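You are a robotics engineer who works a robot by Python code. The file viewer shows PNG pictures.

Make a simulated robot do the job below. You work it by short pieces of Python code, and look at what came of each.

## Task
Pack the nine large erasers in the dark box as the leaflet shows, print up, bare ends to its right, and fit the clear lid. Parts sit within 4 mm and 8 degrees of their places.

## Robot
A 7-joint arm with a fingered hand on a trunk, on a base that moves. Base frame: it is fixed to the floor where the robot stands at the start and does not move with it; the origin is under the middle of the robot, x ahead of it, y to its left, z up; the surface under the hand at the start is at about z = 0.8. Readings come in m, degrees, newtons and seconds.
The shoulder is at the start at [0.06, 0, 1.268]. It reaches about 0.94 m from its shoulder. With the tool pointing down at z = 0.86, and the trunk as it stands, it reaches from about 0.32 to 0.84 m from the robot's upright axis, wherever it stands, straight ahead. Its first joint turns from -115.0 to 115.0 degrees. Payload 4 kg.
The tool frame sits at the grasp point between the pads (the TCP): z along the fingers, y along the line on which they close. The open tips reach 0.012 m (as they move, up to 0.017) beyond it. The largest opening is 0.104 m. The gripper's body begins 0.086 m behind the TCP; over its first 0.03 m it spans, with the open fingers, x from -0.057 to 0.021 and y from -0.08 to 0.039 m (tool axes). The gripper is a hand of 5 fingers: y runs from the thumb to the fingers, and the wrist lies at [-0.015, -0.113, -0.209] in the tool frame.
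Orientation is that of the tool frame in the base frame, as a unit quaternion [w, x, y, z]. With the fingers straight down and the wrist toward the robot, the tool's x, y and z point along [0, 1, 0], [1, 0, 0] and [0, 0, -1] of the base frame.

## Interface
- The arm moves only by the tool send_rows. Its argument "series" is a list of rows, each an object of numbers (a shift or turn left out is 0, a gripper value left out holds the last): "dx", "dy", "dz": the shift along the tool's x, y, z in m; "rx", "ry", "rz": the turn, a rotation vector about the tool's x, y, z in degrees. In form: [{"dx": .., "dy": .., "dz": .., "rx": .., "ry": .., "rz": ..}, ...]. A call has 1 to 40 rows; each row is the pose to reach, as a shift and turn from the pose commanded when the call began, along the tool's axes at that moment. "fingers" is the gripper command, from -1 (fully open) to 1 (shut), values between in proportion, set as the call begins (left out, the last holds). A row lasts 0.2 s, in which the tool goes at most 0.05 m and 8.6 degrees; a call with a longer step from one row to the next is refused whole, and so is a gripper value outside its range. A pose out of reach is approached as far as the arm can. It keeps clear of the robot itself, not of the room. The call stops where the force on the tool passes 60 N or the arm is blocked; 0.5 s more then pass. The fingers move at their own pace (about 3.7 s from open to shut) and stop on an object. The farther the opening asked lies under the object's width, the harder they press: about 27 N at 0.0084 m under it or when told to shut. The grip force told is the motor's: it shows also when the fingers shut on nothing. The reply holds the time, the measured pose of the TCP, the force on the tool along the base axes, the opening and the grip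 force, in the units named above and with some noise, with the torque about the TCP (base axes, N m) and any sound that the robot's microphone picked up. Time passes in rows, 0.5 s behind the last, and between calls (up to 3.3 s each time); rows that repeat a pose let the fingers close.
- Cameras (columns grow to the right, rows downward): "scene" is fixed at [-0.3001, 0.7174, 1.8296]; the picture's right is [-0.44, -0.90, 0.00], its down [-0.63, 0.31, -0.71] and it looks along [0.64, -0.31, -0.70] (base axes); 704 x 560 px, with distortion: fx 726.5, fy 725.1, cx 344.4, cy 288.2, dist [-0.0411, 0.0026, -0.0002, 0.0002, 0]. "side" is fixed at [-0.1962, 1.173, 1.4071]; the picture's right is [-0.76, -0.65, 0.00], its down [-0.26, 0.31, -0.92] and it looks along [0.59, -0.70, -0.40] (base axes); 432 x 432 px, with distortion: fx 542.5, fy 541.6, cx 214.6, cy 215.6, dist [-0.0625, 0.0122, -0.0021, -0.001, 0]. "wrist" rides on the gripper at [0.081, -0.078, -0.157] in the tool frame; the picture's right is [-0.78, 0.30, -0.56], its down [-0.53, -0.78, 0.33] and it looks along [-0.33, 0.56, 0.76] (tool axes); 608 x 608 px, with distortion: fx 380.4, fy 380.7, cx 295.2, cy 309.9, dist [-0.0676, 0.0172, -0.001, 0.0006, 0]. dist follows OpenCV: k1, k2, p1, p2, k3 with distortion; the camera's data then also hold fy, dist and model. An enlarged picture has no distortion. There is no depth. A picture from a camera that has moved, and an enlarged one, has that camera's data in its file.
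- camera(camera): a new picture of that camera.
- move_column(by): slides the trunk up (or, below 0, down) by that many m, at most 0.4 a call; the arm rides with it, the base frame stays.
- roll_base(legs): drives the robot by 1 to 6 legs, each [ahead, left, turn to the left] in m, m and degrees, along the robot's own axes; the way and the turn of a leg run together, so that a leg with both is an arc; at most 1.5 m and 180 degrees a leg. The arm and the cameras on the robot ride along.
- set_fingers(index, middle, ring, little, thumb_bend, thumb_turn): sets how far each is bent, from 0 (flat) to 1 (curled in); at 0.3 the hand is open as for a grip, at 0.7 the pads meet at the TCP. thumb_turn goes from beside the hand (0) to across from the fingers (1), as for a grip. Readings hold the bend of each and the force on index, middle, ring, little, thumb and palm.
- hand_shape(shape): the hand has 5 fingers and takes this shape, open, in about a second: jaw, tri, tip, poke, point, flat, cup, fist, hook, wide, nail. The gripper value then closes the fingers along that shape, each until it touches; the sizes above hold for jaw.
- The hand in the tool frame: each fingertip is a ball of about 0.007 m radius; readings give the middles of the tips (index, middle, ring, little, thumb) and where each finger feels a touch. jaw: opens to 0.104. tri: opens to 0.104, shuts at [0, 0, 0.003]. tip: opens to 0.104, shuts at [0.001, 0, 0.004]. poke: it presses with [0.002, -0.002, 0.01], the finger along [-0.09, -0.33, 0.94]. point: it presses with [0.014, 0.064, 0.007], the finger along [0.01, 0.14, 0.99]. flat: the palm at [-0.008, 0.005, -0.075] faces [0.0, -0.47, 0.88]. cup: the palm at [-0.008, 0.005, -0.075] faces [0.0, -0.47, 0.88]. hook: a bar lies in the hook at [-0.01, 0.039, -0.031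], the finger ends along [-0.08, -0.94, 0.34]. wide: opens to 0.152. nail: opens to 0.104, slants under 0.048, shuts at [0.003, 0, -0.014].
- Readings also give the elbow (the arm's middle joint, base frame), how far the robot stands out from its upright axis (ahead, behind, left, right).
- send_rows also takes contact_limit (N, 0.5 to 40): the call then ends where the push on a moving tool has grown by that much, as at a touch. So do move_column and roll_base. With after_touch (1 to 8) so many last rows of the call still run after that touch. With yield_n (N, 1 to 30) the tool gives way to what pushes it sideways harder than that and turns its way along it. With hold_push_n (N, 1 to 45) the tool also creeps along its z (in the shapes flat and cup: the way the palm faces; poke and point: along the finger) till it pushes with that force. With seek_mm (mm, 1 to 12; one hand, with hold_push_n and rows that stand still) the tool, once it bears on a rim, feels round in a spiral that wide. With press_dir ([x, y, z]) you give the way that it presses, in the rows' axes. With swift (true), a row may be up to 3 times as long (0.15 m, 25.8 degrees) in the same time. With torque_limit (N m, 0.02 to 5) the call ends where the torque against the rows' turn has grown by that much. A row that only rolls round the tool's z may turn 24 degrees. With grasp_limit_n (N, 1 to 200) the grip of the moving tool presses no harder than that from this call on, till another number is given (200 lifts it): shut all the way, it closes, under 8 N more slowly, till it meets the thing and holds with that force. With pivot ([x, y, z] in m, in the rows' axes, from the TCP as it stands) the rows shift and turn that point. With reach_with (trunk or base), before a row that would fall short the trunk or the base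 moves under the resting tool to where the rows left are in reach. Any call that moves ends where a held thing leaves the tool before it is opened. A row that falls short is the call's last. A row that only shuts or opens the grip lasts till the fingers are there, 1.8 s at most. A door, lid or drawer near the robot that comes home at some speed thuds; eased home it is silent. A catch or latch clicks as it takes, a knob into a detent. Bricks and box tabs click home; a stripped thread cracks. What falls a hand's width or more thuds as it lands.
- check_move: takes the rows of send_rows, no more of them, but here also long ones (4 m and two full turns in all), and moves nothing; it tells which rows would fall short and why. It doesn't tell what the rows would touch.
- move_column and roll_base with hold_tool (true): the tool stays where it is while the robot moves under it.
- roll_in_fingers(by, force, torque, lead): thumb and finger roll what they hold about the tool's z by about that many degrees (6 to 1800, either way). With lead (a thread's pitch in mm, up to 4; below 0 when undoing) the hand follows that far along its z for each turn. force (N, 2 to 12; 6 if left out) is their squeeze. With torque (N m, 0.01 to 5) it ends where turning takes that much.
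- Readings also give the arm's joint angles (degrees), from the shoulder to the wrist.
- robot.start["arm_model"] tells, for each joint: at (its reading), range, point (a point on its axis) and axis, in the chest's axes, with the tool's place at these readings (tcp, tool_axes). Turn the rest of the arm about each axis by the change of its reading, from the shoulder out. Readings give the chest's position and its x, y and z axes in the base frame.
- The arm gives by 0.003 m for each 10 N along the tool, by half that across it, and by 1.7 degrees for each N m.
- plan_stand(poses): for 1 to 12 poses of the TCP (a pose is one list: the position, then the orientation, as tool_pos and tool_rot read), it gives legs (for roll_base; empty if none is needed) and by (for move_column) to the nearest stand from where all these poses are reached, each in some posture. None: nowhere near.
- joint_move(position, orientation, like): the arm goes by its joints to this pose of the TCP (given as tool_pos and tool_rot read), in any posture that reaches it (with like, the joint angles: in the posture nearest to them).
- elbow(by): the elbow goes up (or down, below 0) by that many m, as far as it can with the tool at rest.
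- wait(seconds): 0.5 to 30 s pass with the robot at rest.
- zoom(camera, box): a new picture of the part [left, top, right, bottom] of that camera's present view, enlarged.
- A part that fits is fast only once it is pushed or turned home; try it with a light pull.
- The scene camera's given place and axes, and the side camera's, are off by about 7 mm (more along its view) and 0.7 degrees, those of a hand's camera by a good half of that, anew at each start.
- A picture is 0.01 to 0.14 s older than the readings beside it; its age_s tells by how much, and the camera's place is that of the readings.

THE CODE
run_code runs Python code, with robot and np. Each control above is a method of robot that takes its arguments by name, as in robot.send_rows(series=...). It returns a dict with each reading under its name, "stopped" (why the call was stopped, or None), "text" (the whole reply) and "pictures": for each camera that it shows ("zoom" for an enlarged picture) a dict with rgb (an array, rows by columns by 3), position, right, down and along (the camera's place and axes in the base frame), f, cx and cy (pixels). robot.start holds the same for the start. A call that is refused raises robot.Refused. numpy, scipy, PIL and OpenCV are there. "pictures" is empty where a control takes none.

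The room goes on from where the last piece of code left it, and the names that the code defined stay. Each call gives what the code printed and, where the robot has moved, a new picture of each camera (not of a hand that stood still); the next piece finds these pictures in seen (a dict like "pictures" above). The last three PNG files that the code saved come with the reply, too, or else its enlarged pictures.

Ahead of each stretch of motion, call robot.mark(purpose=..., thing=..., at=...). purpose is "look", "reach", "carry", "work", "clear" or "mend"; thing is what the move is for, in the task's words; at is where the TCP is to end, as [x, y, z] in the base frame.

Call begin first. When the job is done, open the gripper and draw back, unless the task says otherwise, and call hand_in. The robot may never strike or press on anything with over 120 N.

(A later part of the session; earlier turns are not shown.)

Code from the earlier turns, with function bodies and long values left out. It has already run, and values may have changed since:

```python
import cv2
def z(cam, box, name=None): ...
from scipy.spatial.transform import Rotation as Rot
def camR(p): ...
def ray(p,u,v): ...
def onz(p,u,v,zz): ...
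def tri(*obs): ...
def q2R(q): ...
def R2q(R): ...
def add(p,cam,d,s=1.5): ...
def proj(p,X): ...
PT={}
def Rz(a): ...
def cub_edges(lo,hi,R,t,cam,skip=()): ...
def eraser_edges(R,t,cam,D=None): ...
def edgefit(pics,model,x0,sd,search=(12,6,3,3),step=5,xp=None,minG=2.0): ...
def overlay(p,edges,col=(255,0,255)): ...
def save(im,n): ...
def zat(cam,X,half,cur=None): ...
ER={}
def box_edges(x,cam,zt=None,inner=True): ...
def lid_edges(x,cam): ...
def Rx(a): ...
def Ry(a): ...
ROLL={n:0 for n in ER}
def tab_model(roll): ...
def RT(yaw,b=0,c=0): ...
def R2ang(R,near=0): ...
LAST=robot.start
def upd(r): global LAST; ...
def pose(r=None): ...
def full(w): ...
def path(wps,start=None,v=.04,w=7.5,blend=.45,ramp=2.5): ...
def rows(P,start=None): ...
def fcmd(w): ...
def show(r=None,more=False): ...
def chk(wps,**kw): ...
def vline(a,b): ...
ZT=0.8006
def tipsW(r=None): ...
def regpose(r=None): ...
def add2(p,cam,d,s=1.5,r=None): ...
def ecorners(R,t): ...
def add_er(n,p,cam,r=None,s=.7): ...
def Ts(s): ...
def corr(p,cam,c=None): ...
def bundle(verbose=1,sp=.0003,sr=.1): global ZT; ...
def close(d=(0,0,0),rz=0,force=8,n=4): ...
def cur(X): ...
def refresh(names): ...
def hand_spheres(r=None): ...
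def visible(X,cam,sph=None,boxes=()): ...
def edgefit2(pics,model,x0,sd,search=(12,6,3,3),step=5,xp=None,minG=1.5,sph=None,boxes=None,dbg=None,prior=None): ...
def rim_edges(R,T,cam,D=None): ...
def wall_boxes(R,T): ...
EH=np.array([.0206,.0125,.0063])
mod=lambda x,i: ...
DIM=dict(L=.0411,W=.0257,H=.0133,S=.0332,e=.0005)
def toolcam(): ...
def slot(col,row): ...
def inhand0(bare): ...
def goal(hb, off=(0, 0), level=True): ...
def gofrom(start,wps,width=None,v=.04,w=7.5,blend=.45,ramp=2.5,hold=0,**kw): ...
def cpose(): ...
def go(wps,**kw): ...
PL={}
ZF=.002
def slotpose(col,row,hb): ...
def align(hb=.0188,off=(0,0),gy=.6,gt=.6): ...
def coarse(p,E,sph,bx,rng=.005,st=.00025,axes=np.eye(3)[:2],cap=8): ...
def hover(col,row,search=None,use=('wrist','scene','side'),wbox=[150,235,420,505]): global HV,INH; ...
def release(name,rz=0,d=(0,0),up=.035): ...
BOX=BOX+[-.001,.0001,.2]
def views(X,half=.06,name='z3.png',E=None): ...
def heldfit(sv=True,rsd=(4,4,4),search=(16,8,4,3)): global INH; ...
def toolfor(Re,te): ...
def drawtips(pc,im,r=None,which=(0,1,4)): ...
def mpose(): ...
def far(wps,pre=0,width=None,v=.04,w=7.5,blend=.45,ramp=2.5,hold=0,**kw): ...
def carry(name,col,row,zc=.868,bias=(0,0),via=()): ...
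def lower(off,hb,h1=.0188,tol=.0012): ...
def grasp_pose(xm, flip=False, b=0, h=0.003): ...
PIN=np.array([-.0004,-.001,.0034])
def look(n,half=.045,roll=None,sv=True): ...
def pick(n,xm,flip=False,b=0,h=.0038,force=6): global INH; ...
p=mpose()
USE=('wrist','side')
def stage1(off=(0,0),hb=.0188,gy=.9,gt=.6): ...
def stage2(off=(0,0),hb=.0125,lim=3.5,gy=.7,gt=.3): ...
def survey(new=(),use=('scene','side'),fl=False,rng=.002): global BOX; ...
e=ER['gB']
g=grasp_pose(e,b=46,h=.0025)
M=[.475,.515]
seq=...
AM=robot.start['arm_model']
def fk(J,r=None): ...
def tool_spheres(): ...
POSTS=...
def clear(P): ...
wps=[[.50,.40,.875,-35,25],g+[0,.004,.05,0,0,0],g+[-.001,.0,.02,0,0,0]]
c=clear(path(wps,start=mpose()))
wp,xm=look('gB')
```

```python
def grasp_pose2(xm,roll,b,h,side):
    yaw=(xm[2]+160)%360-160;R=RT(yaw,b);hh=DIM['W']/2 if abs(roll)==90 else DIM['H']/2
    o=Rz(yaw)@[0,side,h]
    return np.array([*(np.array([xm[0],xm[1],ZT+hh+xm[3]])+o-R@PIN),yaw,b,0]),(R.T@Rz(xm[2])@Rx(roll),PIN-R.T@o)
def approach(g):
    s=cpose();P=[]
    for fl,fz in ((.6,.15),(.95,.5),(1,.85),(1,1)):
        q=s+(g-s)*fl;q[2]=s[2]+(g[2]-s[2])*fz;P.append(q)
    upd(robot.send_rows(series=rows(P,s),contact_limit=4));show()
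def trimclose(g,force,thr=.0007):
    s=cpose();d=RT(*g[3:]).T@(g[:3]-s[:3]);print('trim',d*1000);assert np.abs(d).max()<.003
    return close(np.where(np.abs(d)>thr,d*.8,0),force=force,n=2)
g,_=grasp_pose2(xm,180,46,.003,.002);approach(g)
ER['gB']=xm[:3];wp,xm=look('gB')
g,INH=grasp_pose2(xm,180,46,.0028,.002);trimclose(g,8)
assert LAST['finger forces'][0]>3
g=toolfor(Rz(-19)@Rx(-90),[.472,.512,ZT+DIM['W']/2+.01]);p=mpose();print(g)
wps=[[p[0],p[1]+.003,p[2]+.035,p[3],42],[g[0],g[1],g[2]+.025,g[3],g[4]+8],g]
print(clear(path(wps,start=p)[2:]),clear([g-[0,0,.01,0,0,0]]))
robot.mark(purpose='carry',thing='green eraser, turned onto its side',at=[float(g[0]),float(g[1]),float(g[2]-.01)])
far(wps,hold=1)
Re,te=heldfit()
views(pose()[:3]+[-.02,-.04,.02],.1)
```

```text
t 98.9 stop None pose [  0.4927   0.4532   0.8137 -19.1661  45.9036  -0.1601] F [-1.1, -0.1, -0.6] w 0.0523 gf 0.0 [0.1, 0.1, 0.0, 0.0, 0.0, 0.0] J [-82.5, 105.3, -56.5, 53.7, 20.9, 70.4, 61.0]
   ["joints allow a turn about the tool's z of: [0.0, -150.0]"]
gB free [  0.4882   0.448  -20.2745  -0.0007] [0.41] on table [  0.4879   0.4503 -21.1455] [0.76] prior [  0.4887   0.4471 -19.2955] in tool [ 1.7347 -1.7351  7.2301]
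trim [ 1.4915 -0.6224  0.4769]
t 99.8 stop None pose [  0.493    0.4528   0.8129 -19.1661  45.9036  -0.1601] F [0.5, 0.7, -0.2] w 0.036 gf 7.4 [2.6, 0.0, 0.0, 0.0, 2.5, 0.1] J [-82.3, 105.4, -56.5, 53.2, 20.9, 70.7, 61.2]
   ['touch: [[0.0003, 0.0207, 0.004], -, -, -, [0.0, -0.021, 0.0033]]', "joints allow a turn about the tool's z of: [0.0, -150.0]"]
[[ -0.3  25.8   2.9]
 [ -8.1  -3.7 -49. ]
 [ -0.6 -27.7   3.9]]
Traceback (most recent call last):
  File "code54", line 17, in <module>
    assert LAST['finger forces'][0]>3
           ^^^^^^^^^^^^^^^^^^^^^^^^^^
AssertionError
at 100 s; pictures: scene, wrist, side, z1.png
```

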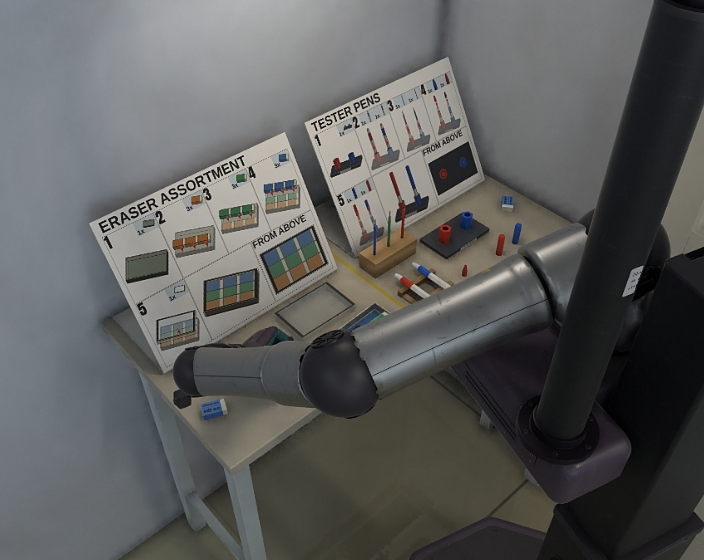

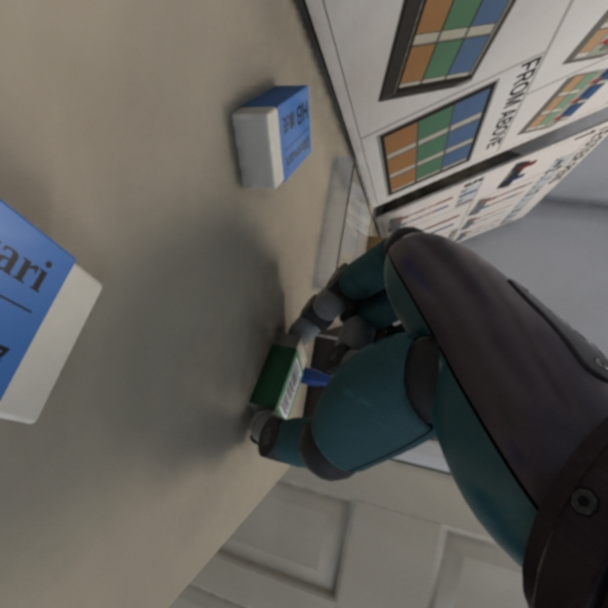

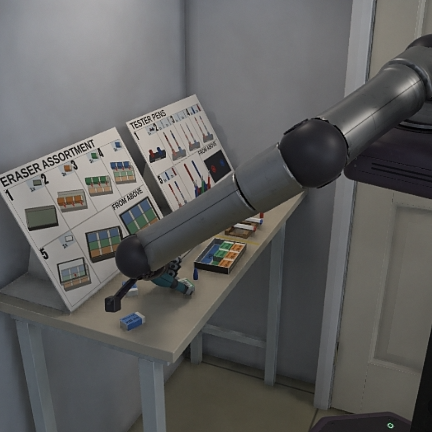

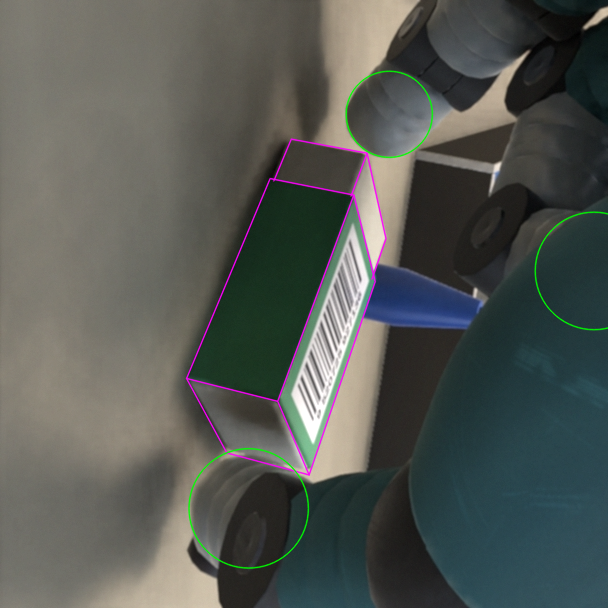

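```python
g=toolfor(Rz(-20)@Rx(-90),[.472,.512,ZT+DIM['W']/2+.01]);p=mpose();print(g)
wps=[[p[0],p[1]+.003,p[2]+.035,p[3],42],[g[0],g[1],g[2]+.025,g[3],g[4]+8],g]
print(clear(path(wps,start=p)[2:]),clear([g-[0,0,.01,0,0,0]]))
assert abs(g[4]+44)<3
robot.mark(purpose='carry',thing='green eraser, turned onto its side',at=[float(g[0]),float(g[1]),float(g[2]-.01)])
far(wps,hold=1,pre=1)
Re,te=heldfit()
views(pose()[:3]+[-.02,-.04,.02],.1)
```

```text
[  0.4713   0.5071   0.8287 -20.     -44.       0.    ]
{'table': 16, 'cone': 34} {'table': 6, 'cone': 29}
t 103.6 stop None pose [  0.473    0.5072   0.8281 -20.0587 -44.0491  -0.1447] F [0.3, 0.5, -1.0] w 0.0354 gf 7.9 [8.4, 0.1, 0.0, 0.0, 8.4, 0.0] J [-70.1, 85.0, -14.7, 105.1, 32.4, -53.5, 79.8]
   ['touch: [[0.0002, 0.0197, 0.0038], -, -, -, [0.0006, -0.0218, 0.0029]]', "joints allow a turn about the tool's z of: [340.0, -50.0]"]
   rows 17 err [ 0.8  -0.2  -1.31  0.01 -0.08 -0.18]
held: change [-0.001   0.001  -0.0006  1.7933 -0.135   1.7744] [0.2] yaw,pitch,roll [-19.9082   1.6102 -88.0882] centre [0.4709 0.5125 0.8214] in hand [ 0.2567 -2.3258  7.5756]
at 104 s; pictures: scene, wrist, side, z1.png, z3.png
```

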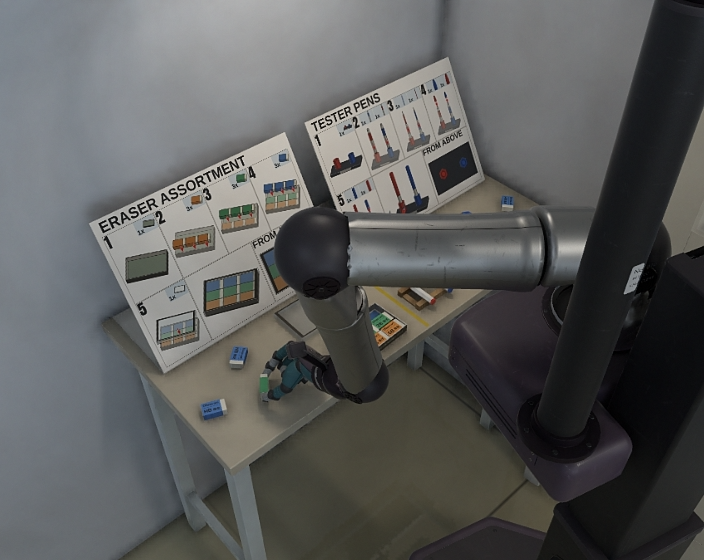

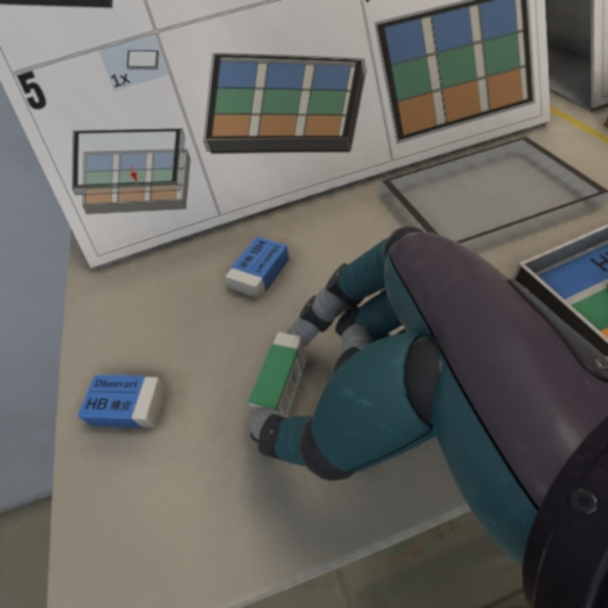

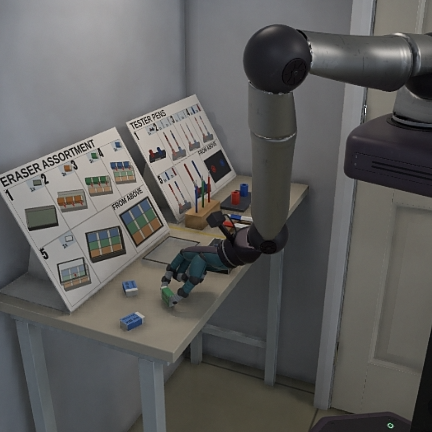

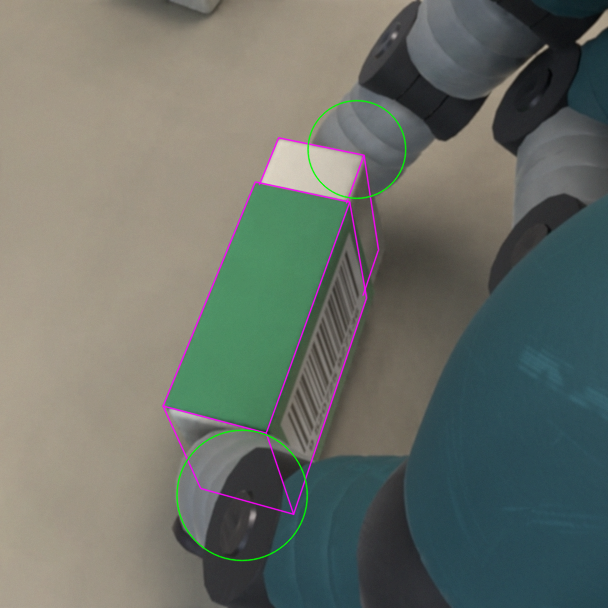

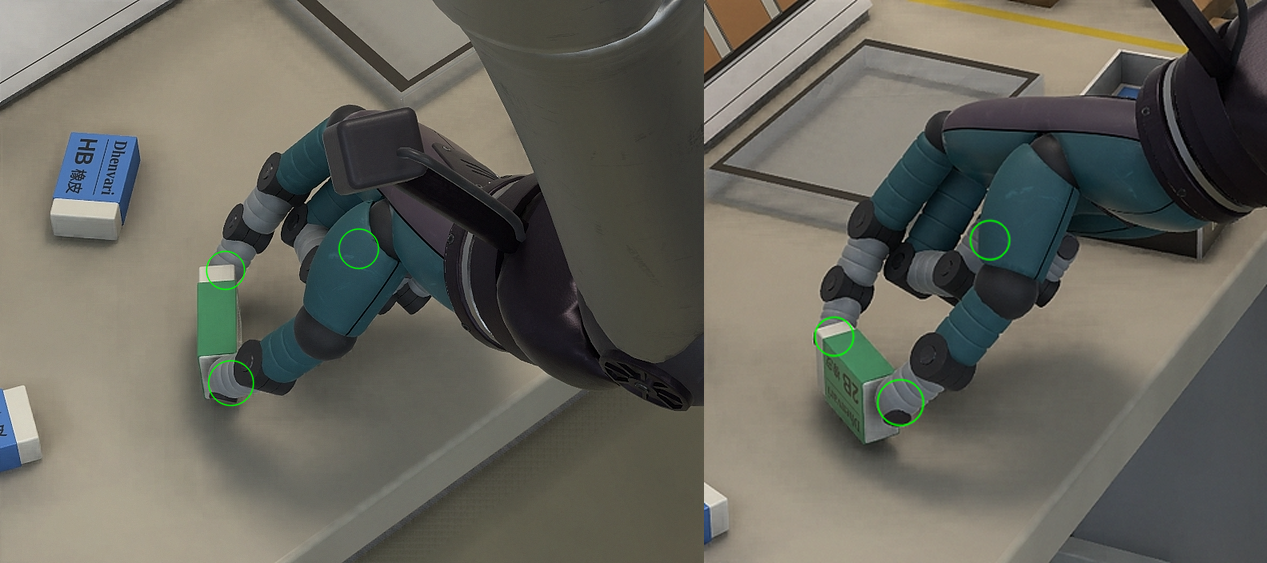

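```python
g=toolfor(Rz(-20)@Ry(.4)@Rx(-89.3),[te[0],te[1],ZT+DIM['W']/2-.0012]);s=cpose()
upd(robot.send_rows(series=rows([s+(g-s)*f for f in (.3,.6,.8,.92,1)],s),contact_limit=3));show()
Re,te=heldfit()
views(te,.04)
```

```text
t 105.4 stop stopped in row 5: the force on the tool changed by as much as was asked; the commanded pose now lies on the row's line, as far along as the tool got pose [  0.4721   0.5071   0.82   -19.1183 -42.8029  -1.441 ] F [-0.6, 0.8, 1.4] w 0.036 gf 7.7 [8.3, 0.1, 0.0, 0.1, 8.3, 0.1] J [-70.7, 85.9, -14.7, 104.0, 34.1, -52.7, 77.9]
   ['touch: [[0.0004, 0.0195, 0.0043], -, -, -, [0.0017, -0.0218, 0.0035]]', "joints allow a turn about the tool's z of: [340.0, -50.0]", "stopped in row 5: the force on the tool changed by as much as was asked; the commanded pose now lies on the row's line, as far along as the tool got"]
held: change [0.0002 0.0004 0.0006 1.2589 0.9533 1.1278] [0.18] yaw,pitch,roll [-20.753    1.7653 -88.0157] centre [0.471  0.5142 0.8165] in hand [ 1.0008 -2.2718  7.4982]
at 105 s; pictures: scene, wrist, side, z1.png, z3.png
```

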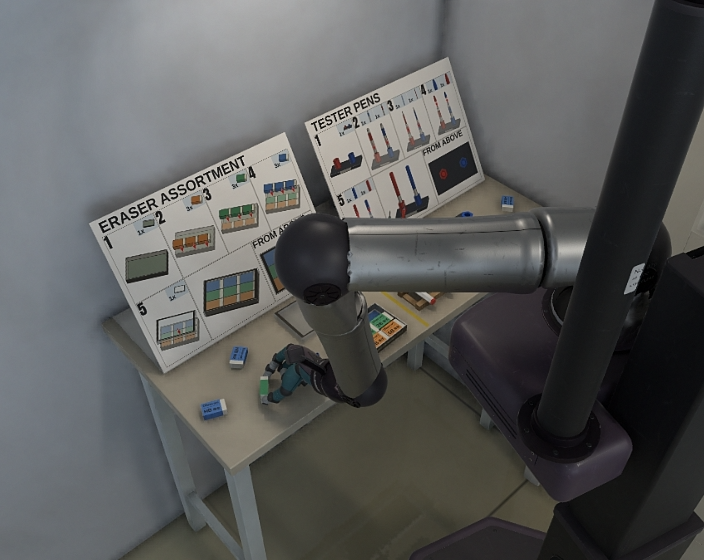

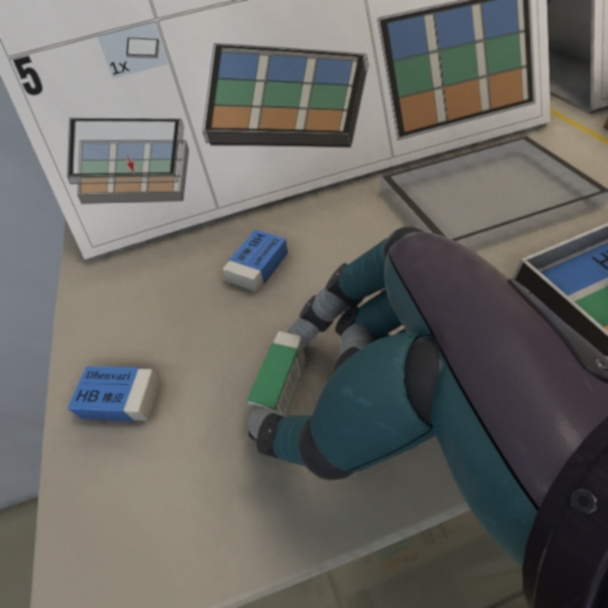

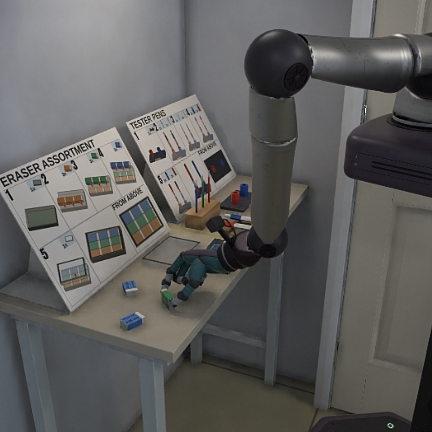

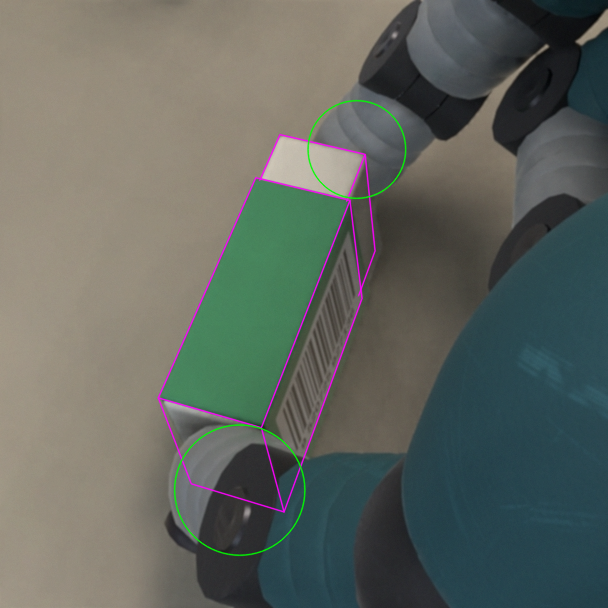

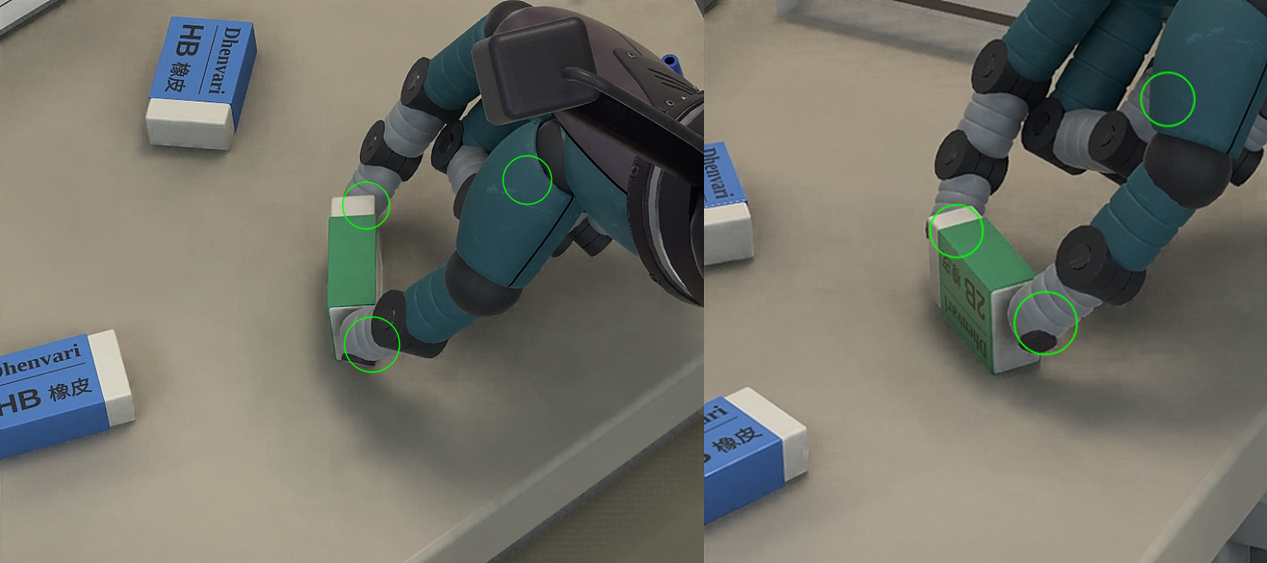

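```python
ER['gB']=np.array([.4712,.514,-20.5]);ROLL['gB']=-90
g,_=grasp_pose2([*ER['gB'],0],-90,50,0,.0032)
robot.mark(purpose='reach',thing='green eraser on its side',at=[float(v) for v in g[:3]])
p=mpose()
wps=[[p[0],p[1]+.002,p[2]+.016,-20,-30],g+[0,0,.02,0,-8,0],g+[0,0,.012,0,0,0]]
print(clear(path(wps,start=p)[1:]),clear([g]))
far(wps,pre=2,width=.057,hold=1)
wp,xm=look('gB',half=.035)
views(pose()[:3]+[.0,.04,.02],.1)
```

```text
{'table': 15, 'cone': 36} {'table': 4}
t 111.1 stop None pose [  0.4743   0.5189   0.8279 -20.9559  49.9494  -0.4171] F [0.5, -0.2, 0.3] w 0.0592 gf 0.0 [0.0, 0.0, 0.0, 0.0, 0.0, 0.0] J [-71.0, 105.4, -37.7, 27.0, -3.3, 91.1, 70.8]
   ["joints allow a turn about the tool's z of: [0.0, -140.0]"]
   rows 18 err [-0.45 -0.91  0.3  -0.35  0.   -0.34]
gB free [  0.4719   0.5136 -22.0493  -0.0002] [0.61] on table [  0.4719   0.5142 -22.237 ] [0.5] prior [  0.4712   0.514  -20.5   ] in tool [13.1512  0.0494 16.5622]
at 111 s; pictures: scene, wrist, side, z1.png, z3.png
```

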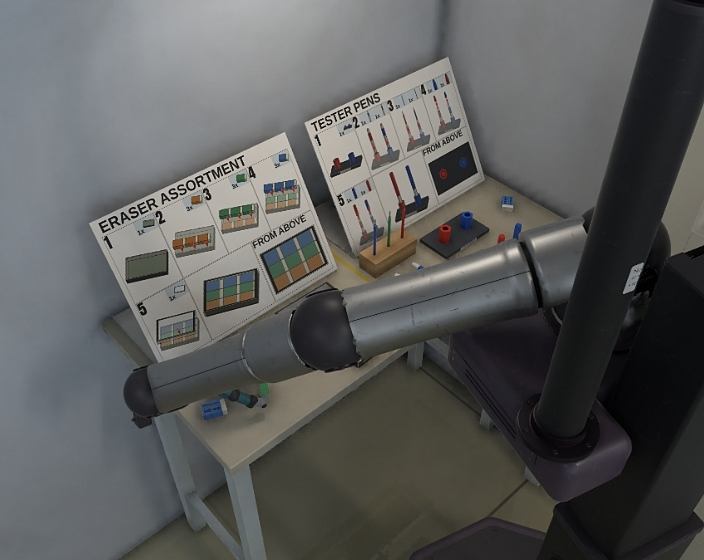

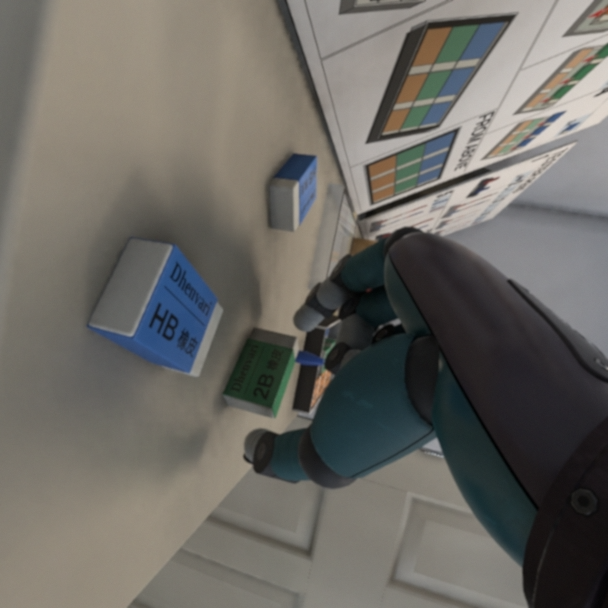

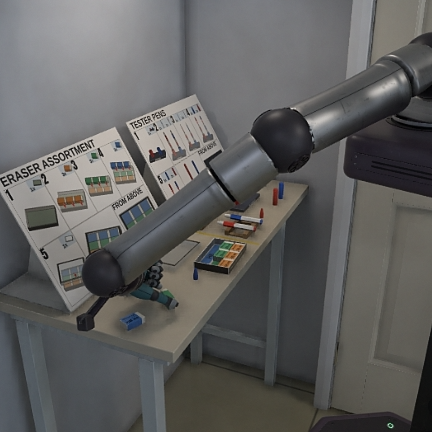

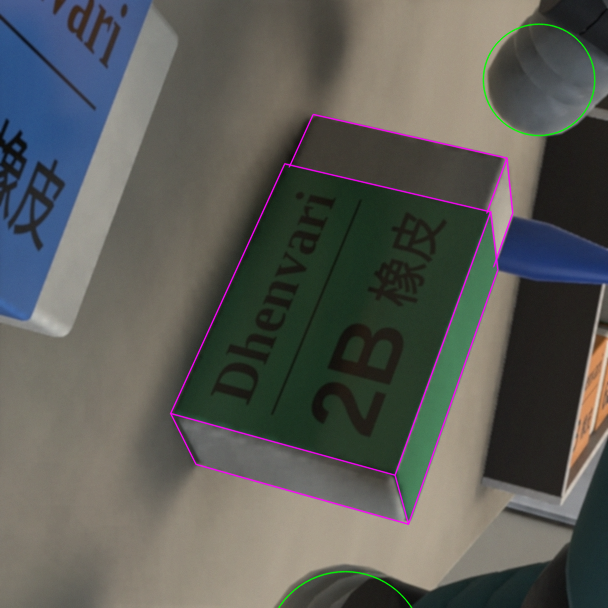

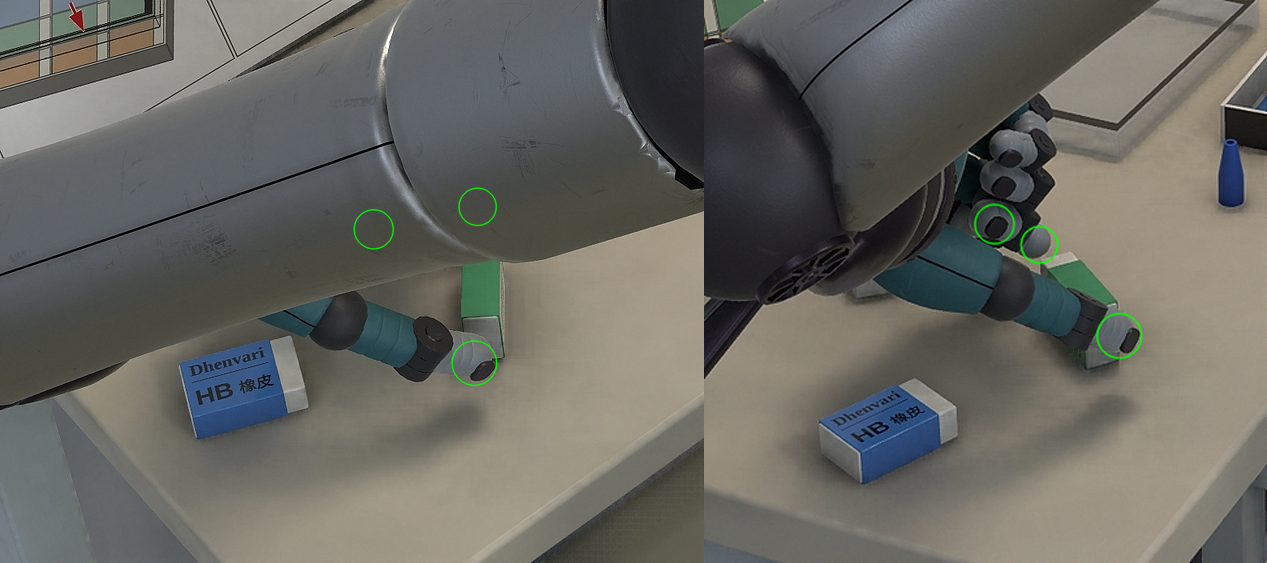

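```python
xm[2]=-21.6
g,_=grasp_pose2(xm,-90,50,0,.0033)
s=cpose();P=[s+(g-s)*f for f in (.25,.6,.9,1)]
upd(robot.send_rows(series=rows(P,s),fingers=fcmd(.051),contact_limit=4));show()
ER['gB']=xm[:3];wp,xm=look('gB',half=.04)
g,_=grasp_pose2(xm,-90,50,0,.0033);print('trim world',Rz(xm[2]).T@(g[:3]-cpose()[:3])*1000)
views(pose()[:3],.03)
```

```text
t 111.9 stop None pose [  0.4757   0.5194   0.8267 -20.9559  49.9494  -0.4171] F [-0.2, 0.3, -0.2] w 0.051 gf 0.0 [0.1, 0.1, 0.0, 0.0, 0.0, 0.0] J [-70.9, 105.5, -37.8, 26.8, -3.3, 91.1, 70.7]
   ["out of reach, approached as far as the arm can: row 1 (row 1: the arm would meet the robot's body; short by 0.003 m and 0.0 degrees)", "joints allow a turn about the tool's z of: [0.0, -140.0]"]
gB free [  0.4731   0.5134 -22.0855  -0.0007] [0.44] on table [  0.4728   0.5164 -23.7975] [0.52] prior [  0.4719   0.5139 -21.6   ] in tool [13.1146 -0.9249 15.4678]
trim world [  0.2576   2.7865 -11.9249]
at 112 s; pictures: scene, wrist, side, z1.png, z3.png
```

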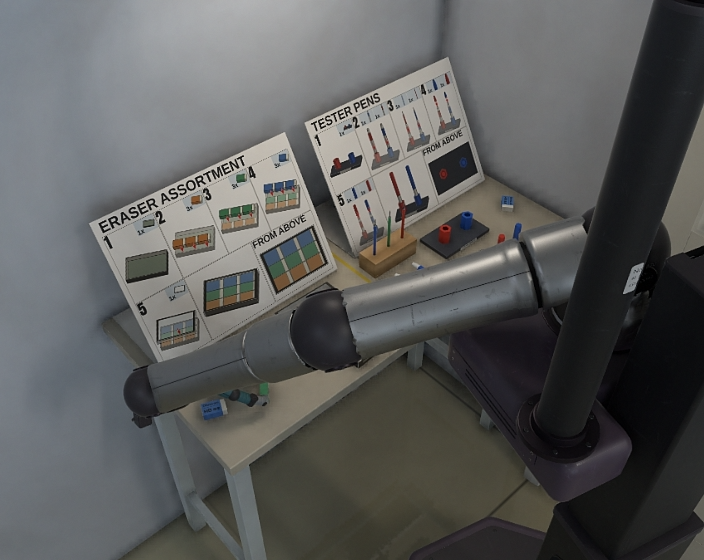

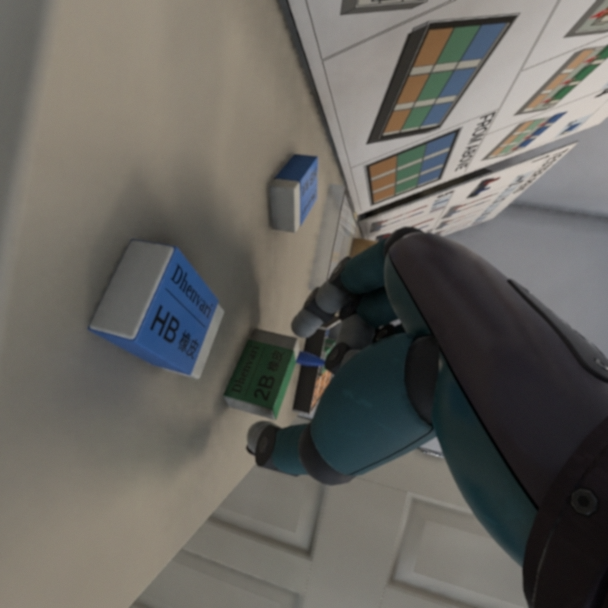

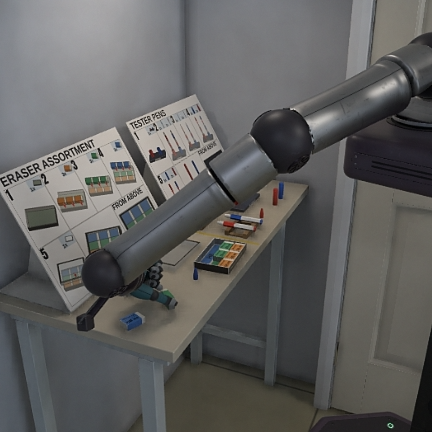

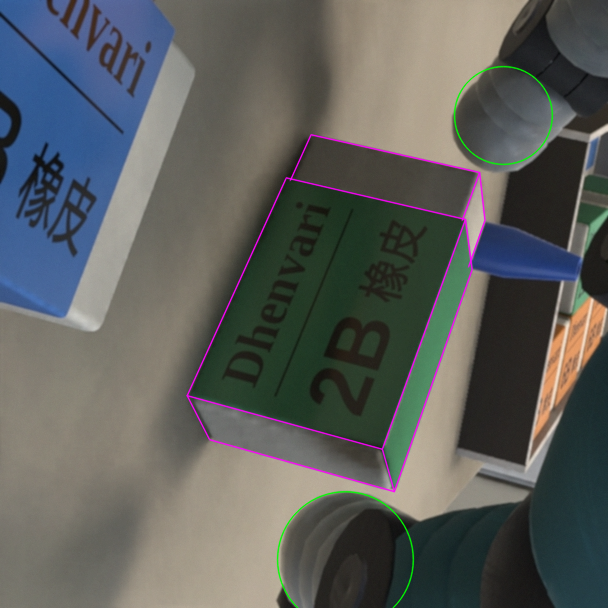

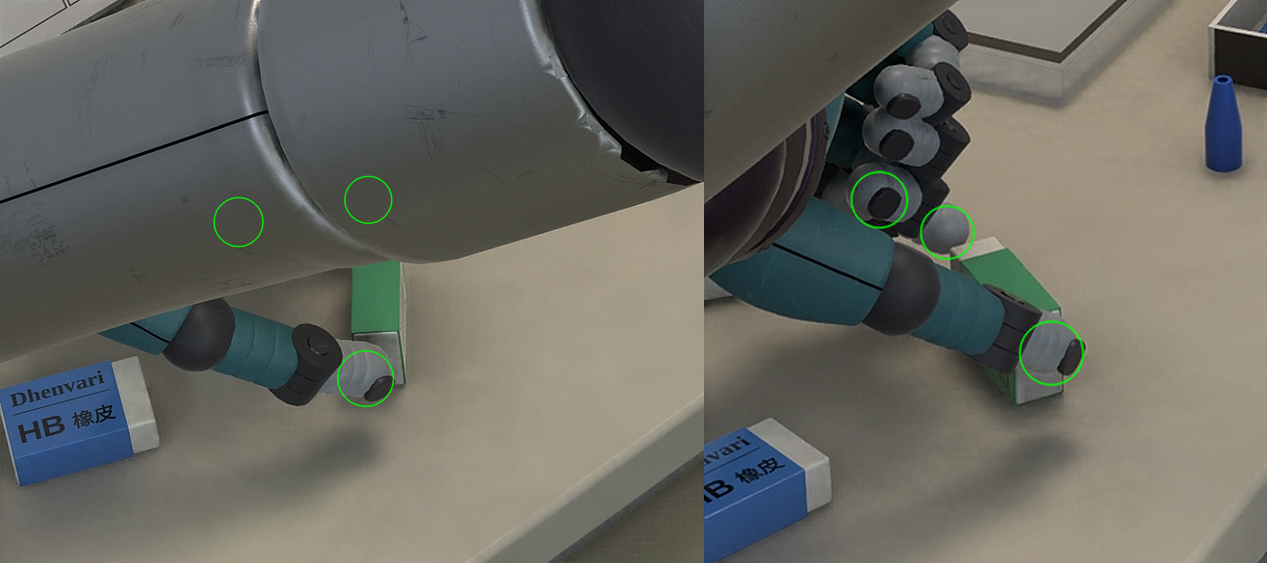

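```python
upd(robot.move_column(by=-.0125));show()
wp,xm=look('gB',half=.04)
g,_=grasp_pose2(xm,-90,50,0,.0033);print('trim world',Rz(xm[2]).T@(g[:3]-cpose()[:3])*1000,cpose())
views(pose()[:3],.03)
pcs=[corr(zat(c,[*xm[:2],.815],.03),c) for c in('scene','side')]
tm=tab_model(-90)
x,s,m=edgefit2(pcs,lambda x,i:tm(x,pcs[i]['position']),[.473,.5135,-21.5],[.003,.003,1],search=(8,4,3,2),sph=hand_spheres());print('fixed cams',x,m)
T=tipsW();print('tips in eraser frame',(T[[0,4]]-[x[0],x[1],ZT+DIM['W']/2])@Rz(x[2])*1000)
views(pose()[:3],.03,E=lambda c:tm(x,c))
```

```text
t 112.8 stop None pose [  0.4752   0.5199   0.8143 -20.9559  49.9494  -0.4171] F [-0.2, -0.3, 0.2] w 0.051 gf 0.1 [0.0, 0.0, 0.0, 0.1, 0.0, 0.0] J [-70.7, 105.2, -36.6, 27.0, -4.5, 91.1, 71.0]
gB free [  0.4727   0.5128 -21.7936   0.0006] [0.56] on table [  0.4731   0.5101 -20.087 ] [0.53] prior [  0.4719   0.5139 -21.6   ] in tool [1.8071 0.4863 9.5551]
trim world [1.5307 0.0085 0.5519] [  0.4746   0.5174   0.8156 -20.7831  49.9818  -0.1647]
fixed cams [  0.4754   0.513  -21.1424] [0.68, 0.51]
tips in eraser frame [[ 30.5675   3.0719  -2.0348]
 [-35.4389   3.4356  -2.0711]]
at 113 s; pictures: scene, wrist, side, z1.png, z3.png
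```

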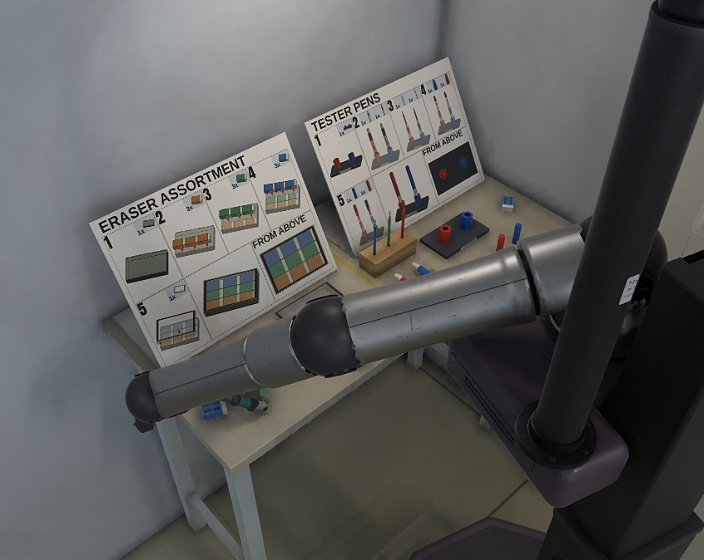

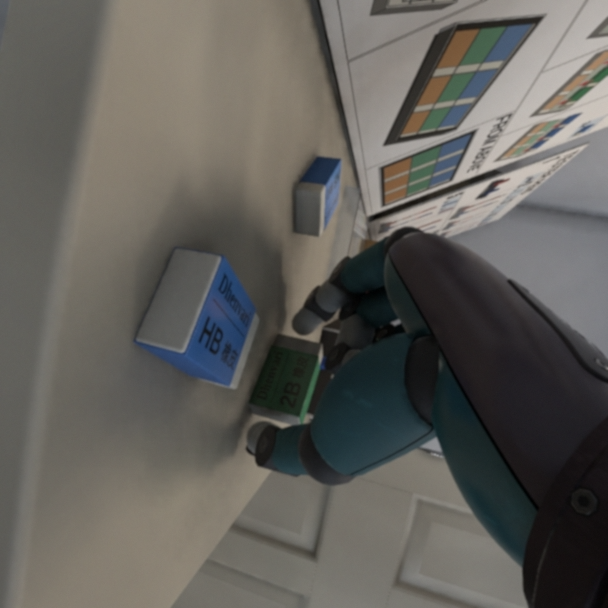

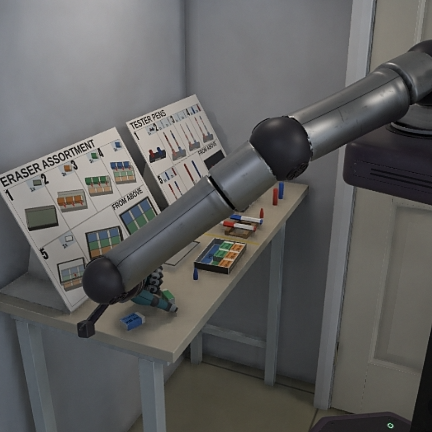

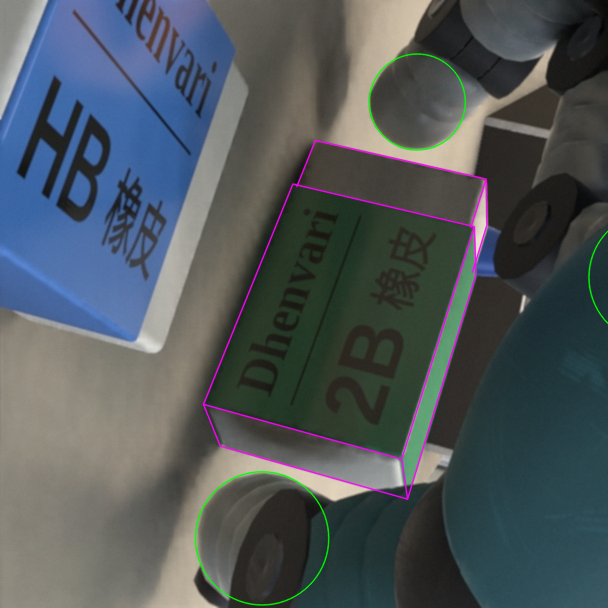

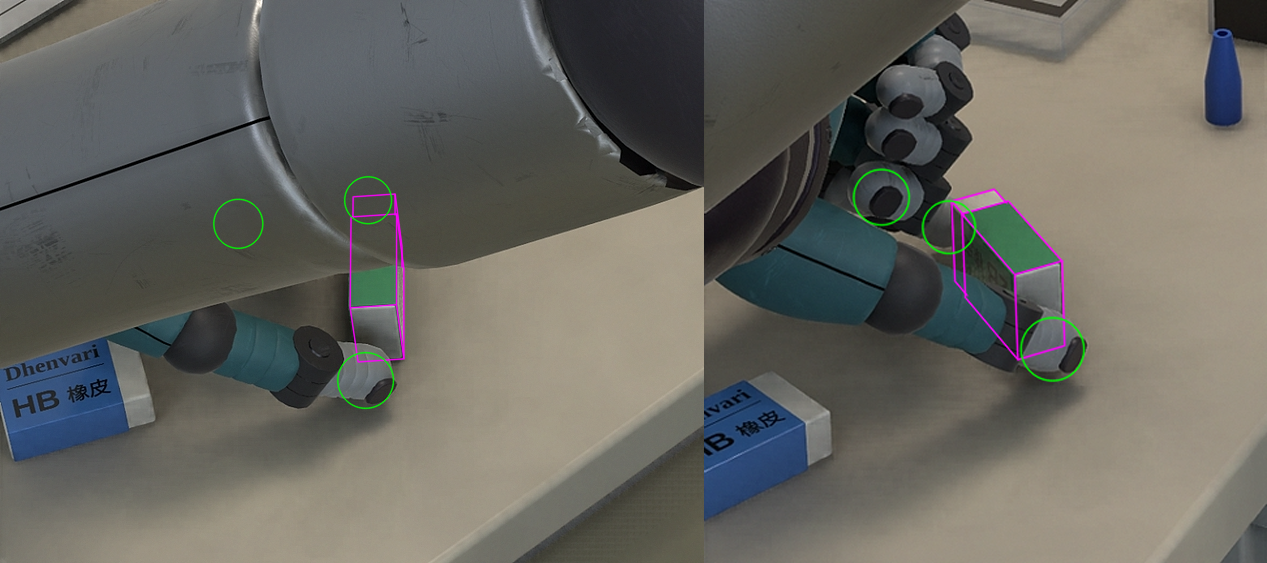

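```python
R=RT(*cpose()[3:]);d=R.T@(Rz(-21.3)@[.0014,.0005,.001])
close(d,force=8,n=3)
assert LAST['finger forces'][0]>2
_,INH=grasp_pose2(xm,-90,50,0,.003)
Re,te=heldfit()
g=slotpose(-1,0,.026);p=mpose();print(g)
wps=[[p[0],p[1],p[2]+.04,p[3],44],[.49,.42,.885,-45,0],[g[0],g[1],.872,g[3],g[4]+3,g[5]],g]
c=clear(path(wps,start=p)[2:]);print(c,clear([g-[0,0,.012,0,0,0]]))
assert c.get('cone',99)>12 and abs(g[4]+40)<5
robot.mark(purpose='carry',thing='green eraser, turned print up',at=[float(g[0]),float(g[1]),float(g[2]-.012)])
far(wps,hold=2)
x=hover(-1,0)
```

```text
t 113.9 stop None pose [  0.4776   0.5189   0.8158 -20.9559  49.9494  -0.4171] F [0.0, -1.0, 0.5] w 0.0388 gf 8.2 [7.4, 0.0, 0.1, 0.0, 7.4, 0.0] J [-70.6, 105.0, -36.6, 27.2, -4.6, 90.9, 70.8]
   ['mean force: [0.0, -0.22, -0.22]', 'touch: [[0.001, 0.0203, 0.0045], -, -, -, [0.0008, -0.0209, 0.003]]', "joints allow a turn about the tool's z of: [0.0, -140.0]"]
[[  0.4  24.7   3.2]
 [ -8.7  -3.9 -49.8]
 [  0.1 -26.5   2.8]]
held: change [ 0.0007  0.0016 -0.0004  0.9546  1.3824  0.4137] [0.24] yaw,pitch,roll [-22.0434   0.2705 -88.9489] centre [0.4745 0.5141 0.8136] in hand [-0.9088 -0.9007  4.5963]
[  0.5019   0.3296   0.8379 -69.8379 -39.0366  -1.7842]
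{'table': 25, 'cone': 30} {'table': 13, 'cone': 27}
t 118.1 stop None pose [  0.5017   0.3297   0.838  -69.7768 -38.6869  -1.993 ] F [0.4, 0.1, -0.5] w 0.035 gf 8.0 [7.6, 0.1, 0.0, 0.0, 7.5, 0.0] J [-101.3, 100.2, -45.8, 109.0, 40.2, 8.4, 137.1]
   ['mean force: [0.1, 0.12, -0.23]', 'touch: [[0.0002, 0.0208, 0.0034], -, -, -, [0.0001, -0.0213, 0.0028]]', "joints allow a turn about the tool's z of: [270.0, 0.0]"]
   rows 19 err [-1.1   0.1  -0.42  0.15  0.31 -0.16]
OFF SLOT mm [0.56 0.06] bottom over rim 8.02 rot [-0.82  1.41  0.71] res [0.22, 0.11, 0.25] wrist only [0.98 0.07]
   cam offs [[-2.23, 0.12, -0.87, 0.15], [0.11, -0.15, 0.11, -0.0], [0.02, 0.01, 0.06, 0.03]] in hand [-1.45 -0.45  4.87] tool [0.4999 0.3297 0.837 ] [-69.59 -38.77  -1.9 ]
at 118 s; pictures: scene, wrist, side, z1.png, z2.png
```

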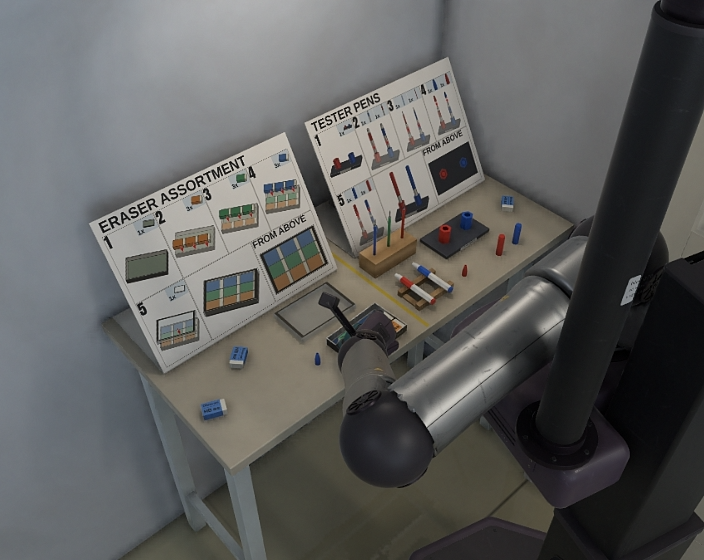

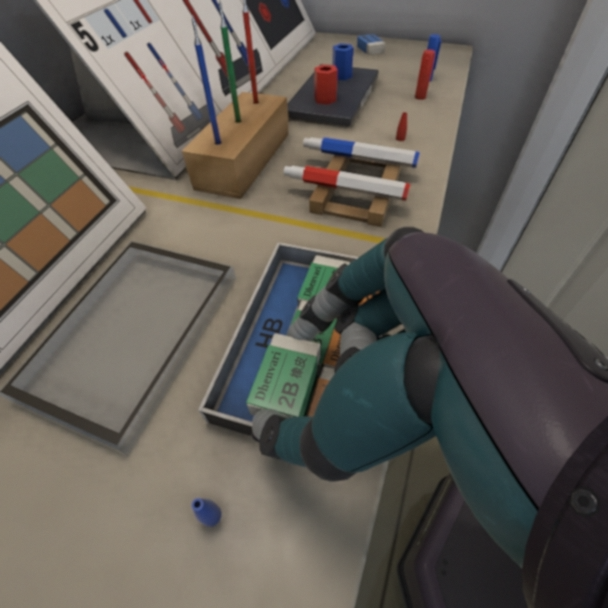

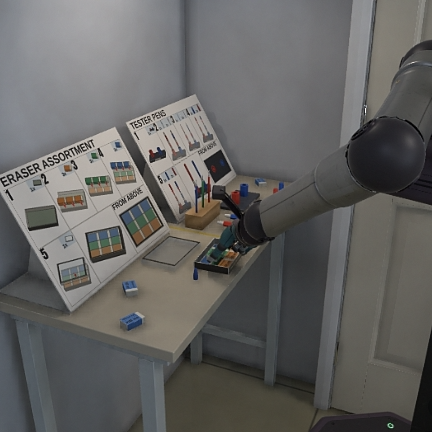

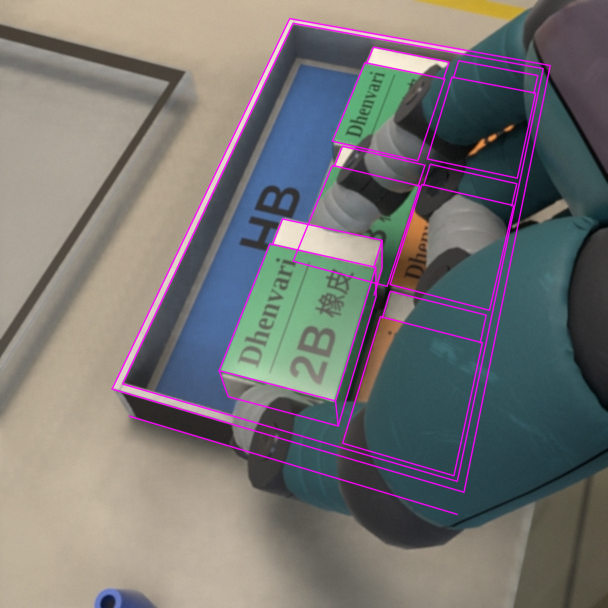

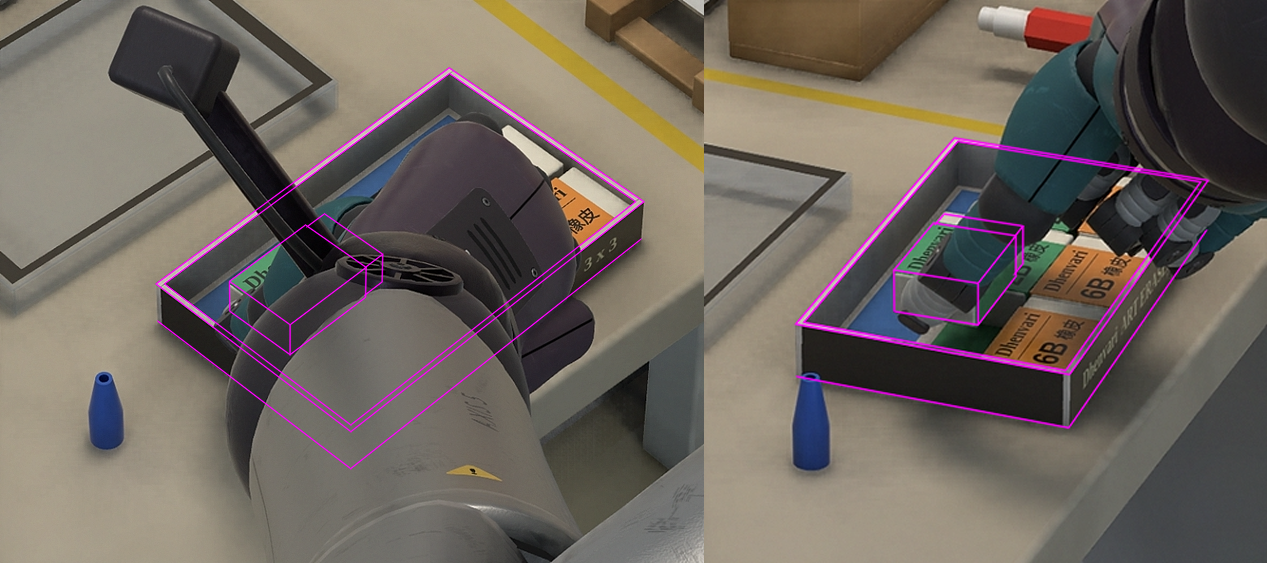

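```python
PITCH=0
def goal(hb,off=(0,0),level=True):
    Rb=HV['Rb'];te=HV['Tb']+Rb@[*(slot(HV['col'],HV['row'])+off),hb+DIM['H']/2]
    R=Rb@Ry(PITCH)@INH[0].T;return np.array([*(te-R@INH[1]),*R2ang(R,20)])
PITCH=2.8
s,g=align(.0148,(0,0));print(robot.check_move(series=rows([g],s))['text'][:200])
stage1((.0001,0),.0185,gt=.8)
assert np.abs(HV['off']).max()<.0015 and LAST['stopped'] is None
x=stage2((.0001,0),.0149)
```

```text
every row is in reach
fingertips at the last pose, as now bent (base frame): [[0.512, 0.308, 0.825], [0.459, 0.319, 0.867], [0.443, 0.316, 0.862], [0.43, 0.313, 0.859], [0.495, 0.357, 0.825]]
t 119.6 stop None pose [  0.5017   0.331    0.8314 -71.5993 -39.2653  -0.2131] F [0.4, 0.6, 0.6] w 0.035 gf 7.7 [7.6, 0.0, 0.1, 0.0, 7.6, 0.0] J [-100.8, 100.7, -45.2, 108.2, 41.2, 8.1, 138.0]
   ['touch: [[0.0002, 0.0209, 0.0037], -, -, -, [0.0003, -0.0214, 0.0038]]', "joints allow a turn about the tool's z of: [250.0, 0.0]"]
OFF SLOT mm [-0.58  0.15] bottom over rim 1.34 rot [-0.21  2.46 -0.26] res [0.19, 0.25] wrist only [-0.46  0.08]
   cam offs [[0.1, 0.3, -0.47, 0.07], [-0.03, 0.04, 0.06, 0.01]] in hand [-1.67 -0.24  5.29] tool [0.5018 0.3311 0.8312] [-71.55 -39.31  -0.2 ]
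t 120.7 stop None pose [  0.5002   0.3302   0.8294 -71.786  -39.2888  -0.0264] F [0.1, -0.8, 2.4] w 0.035 gf 8.0 [7.8, 0.0, 0.0, 0.0, 7.6, 0.0] J [-100.8, 101.1, -45.1, 107.9, 41.4, 8.1, 138.2]
   ['touch: [[0.0, 0.0211, 0.0043], -, -, -, [-0.0007, -0.0204, 0.002]]', "joints allow a turn about the tool's z of: [250.0, 0.0]"]
OFF SLOT mm [-0.35  0.63] bottom over rim -0.31 rot [-0.8   1.66 -0.71] res [0.28, 0.22] wrist only [0.63 1.06]
   cam offs [[-2.12, 0.11, -1.32, 0.03], [0.03, -0.04, 0.03, 0.01]] in hand [-1.28 -0.43  4.84] tool [0.5002 0.3307 0.8281] [-71.63 -39.4   -0.05]
at 121 s; pictures: scene, wrist, side, z1.png, z2.png
```

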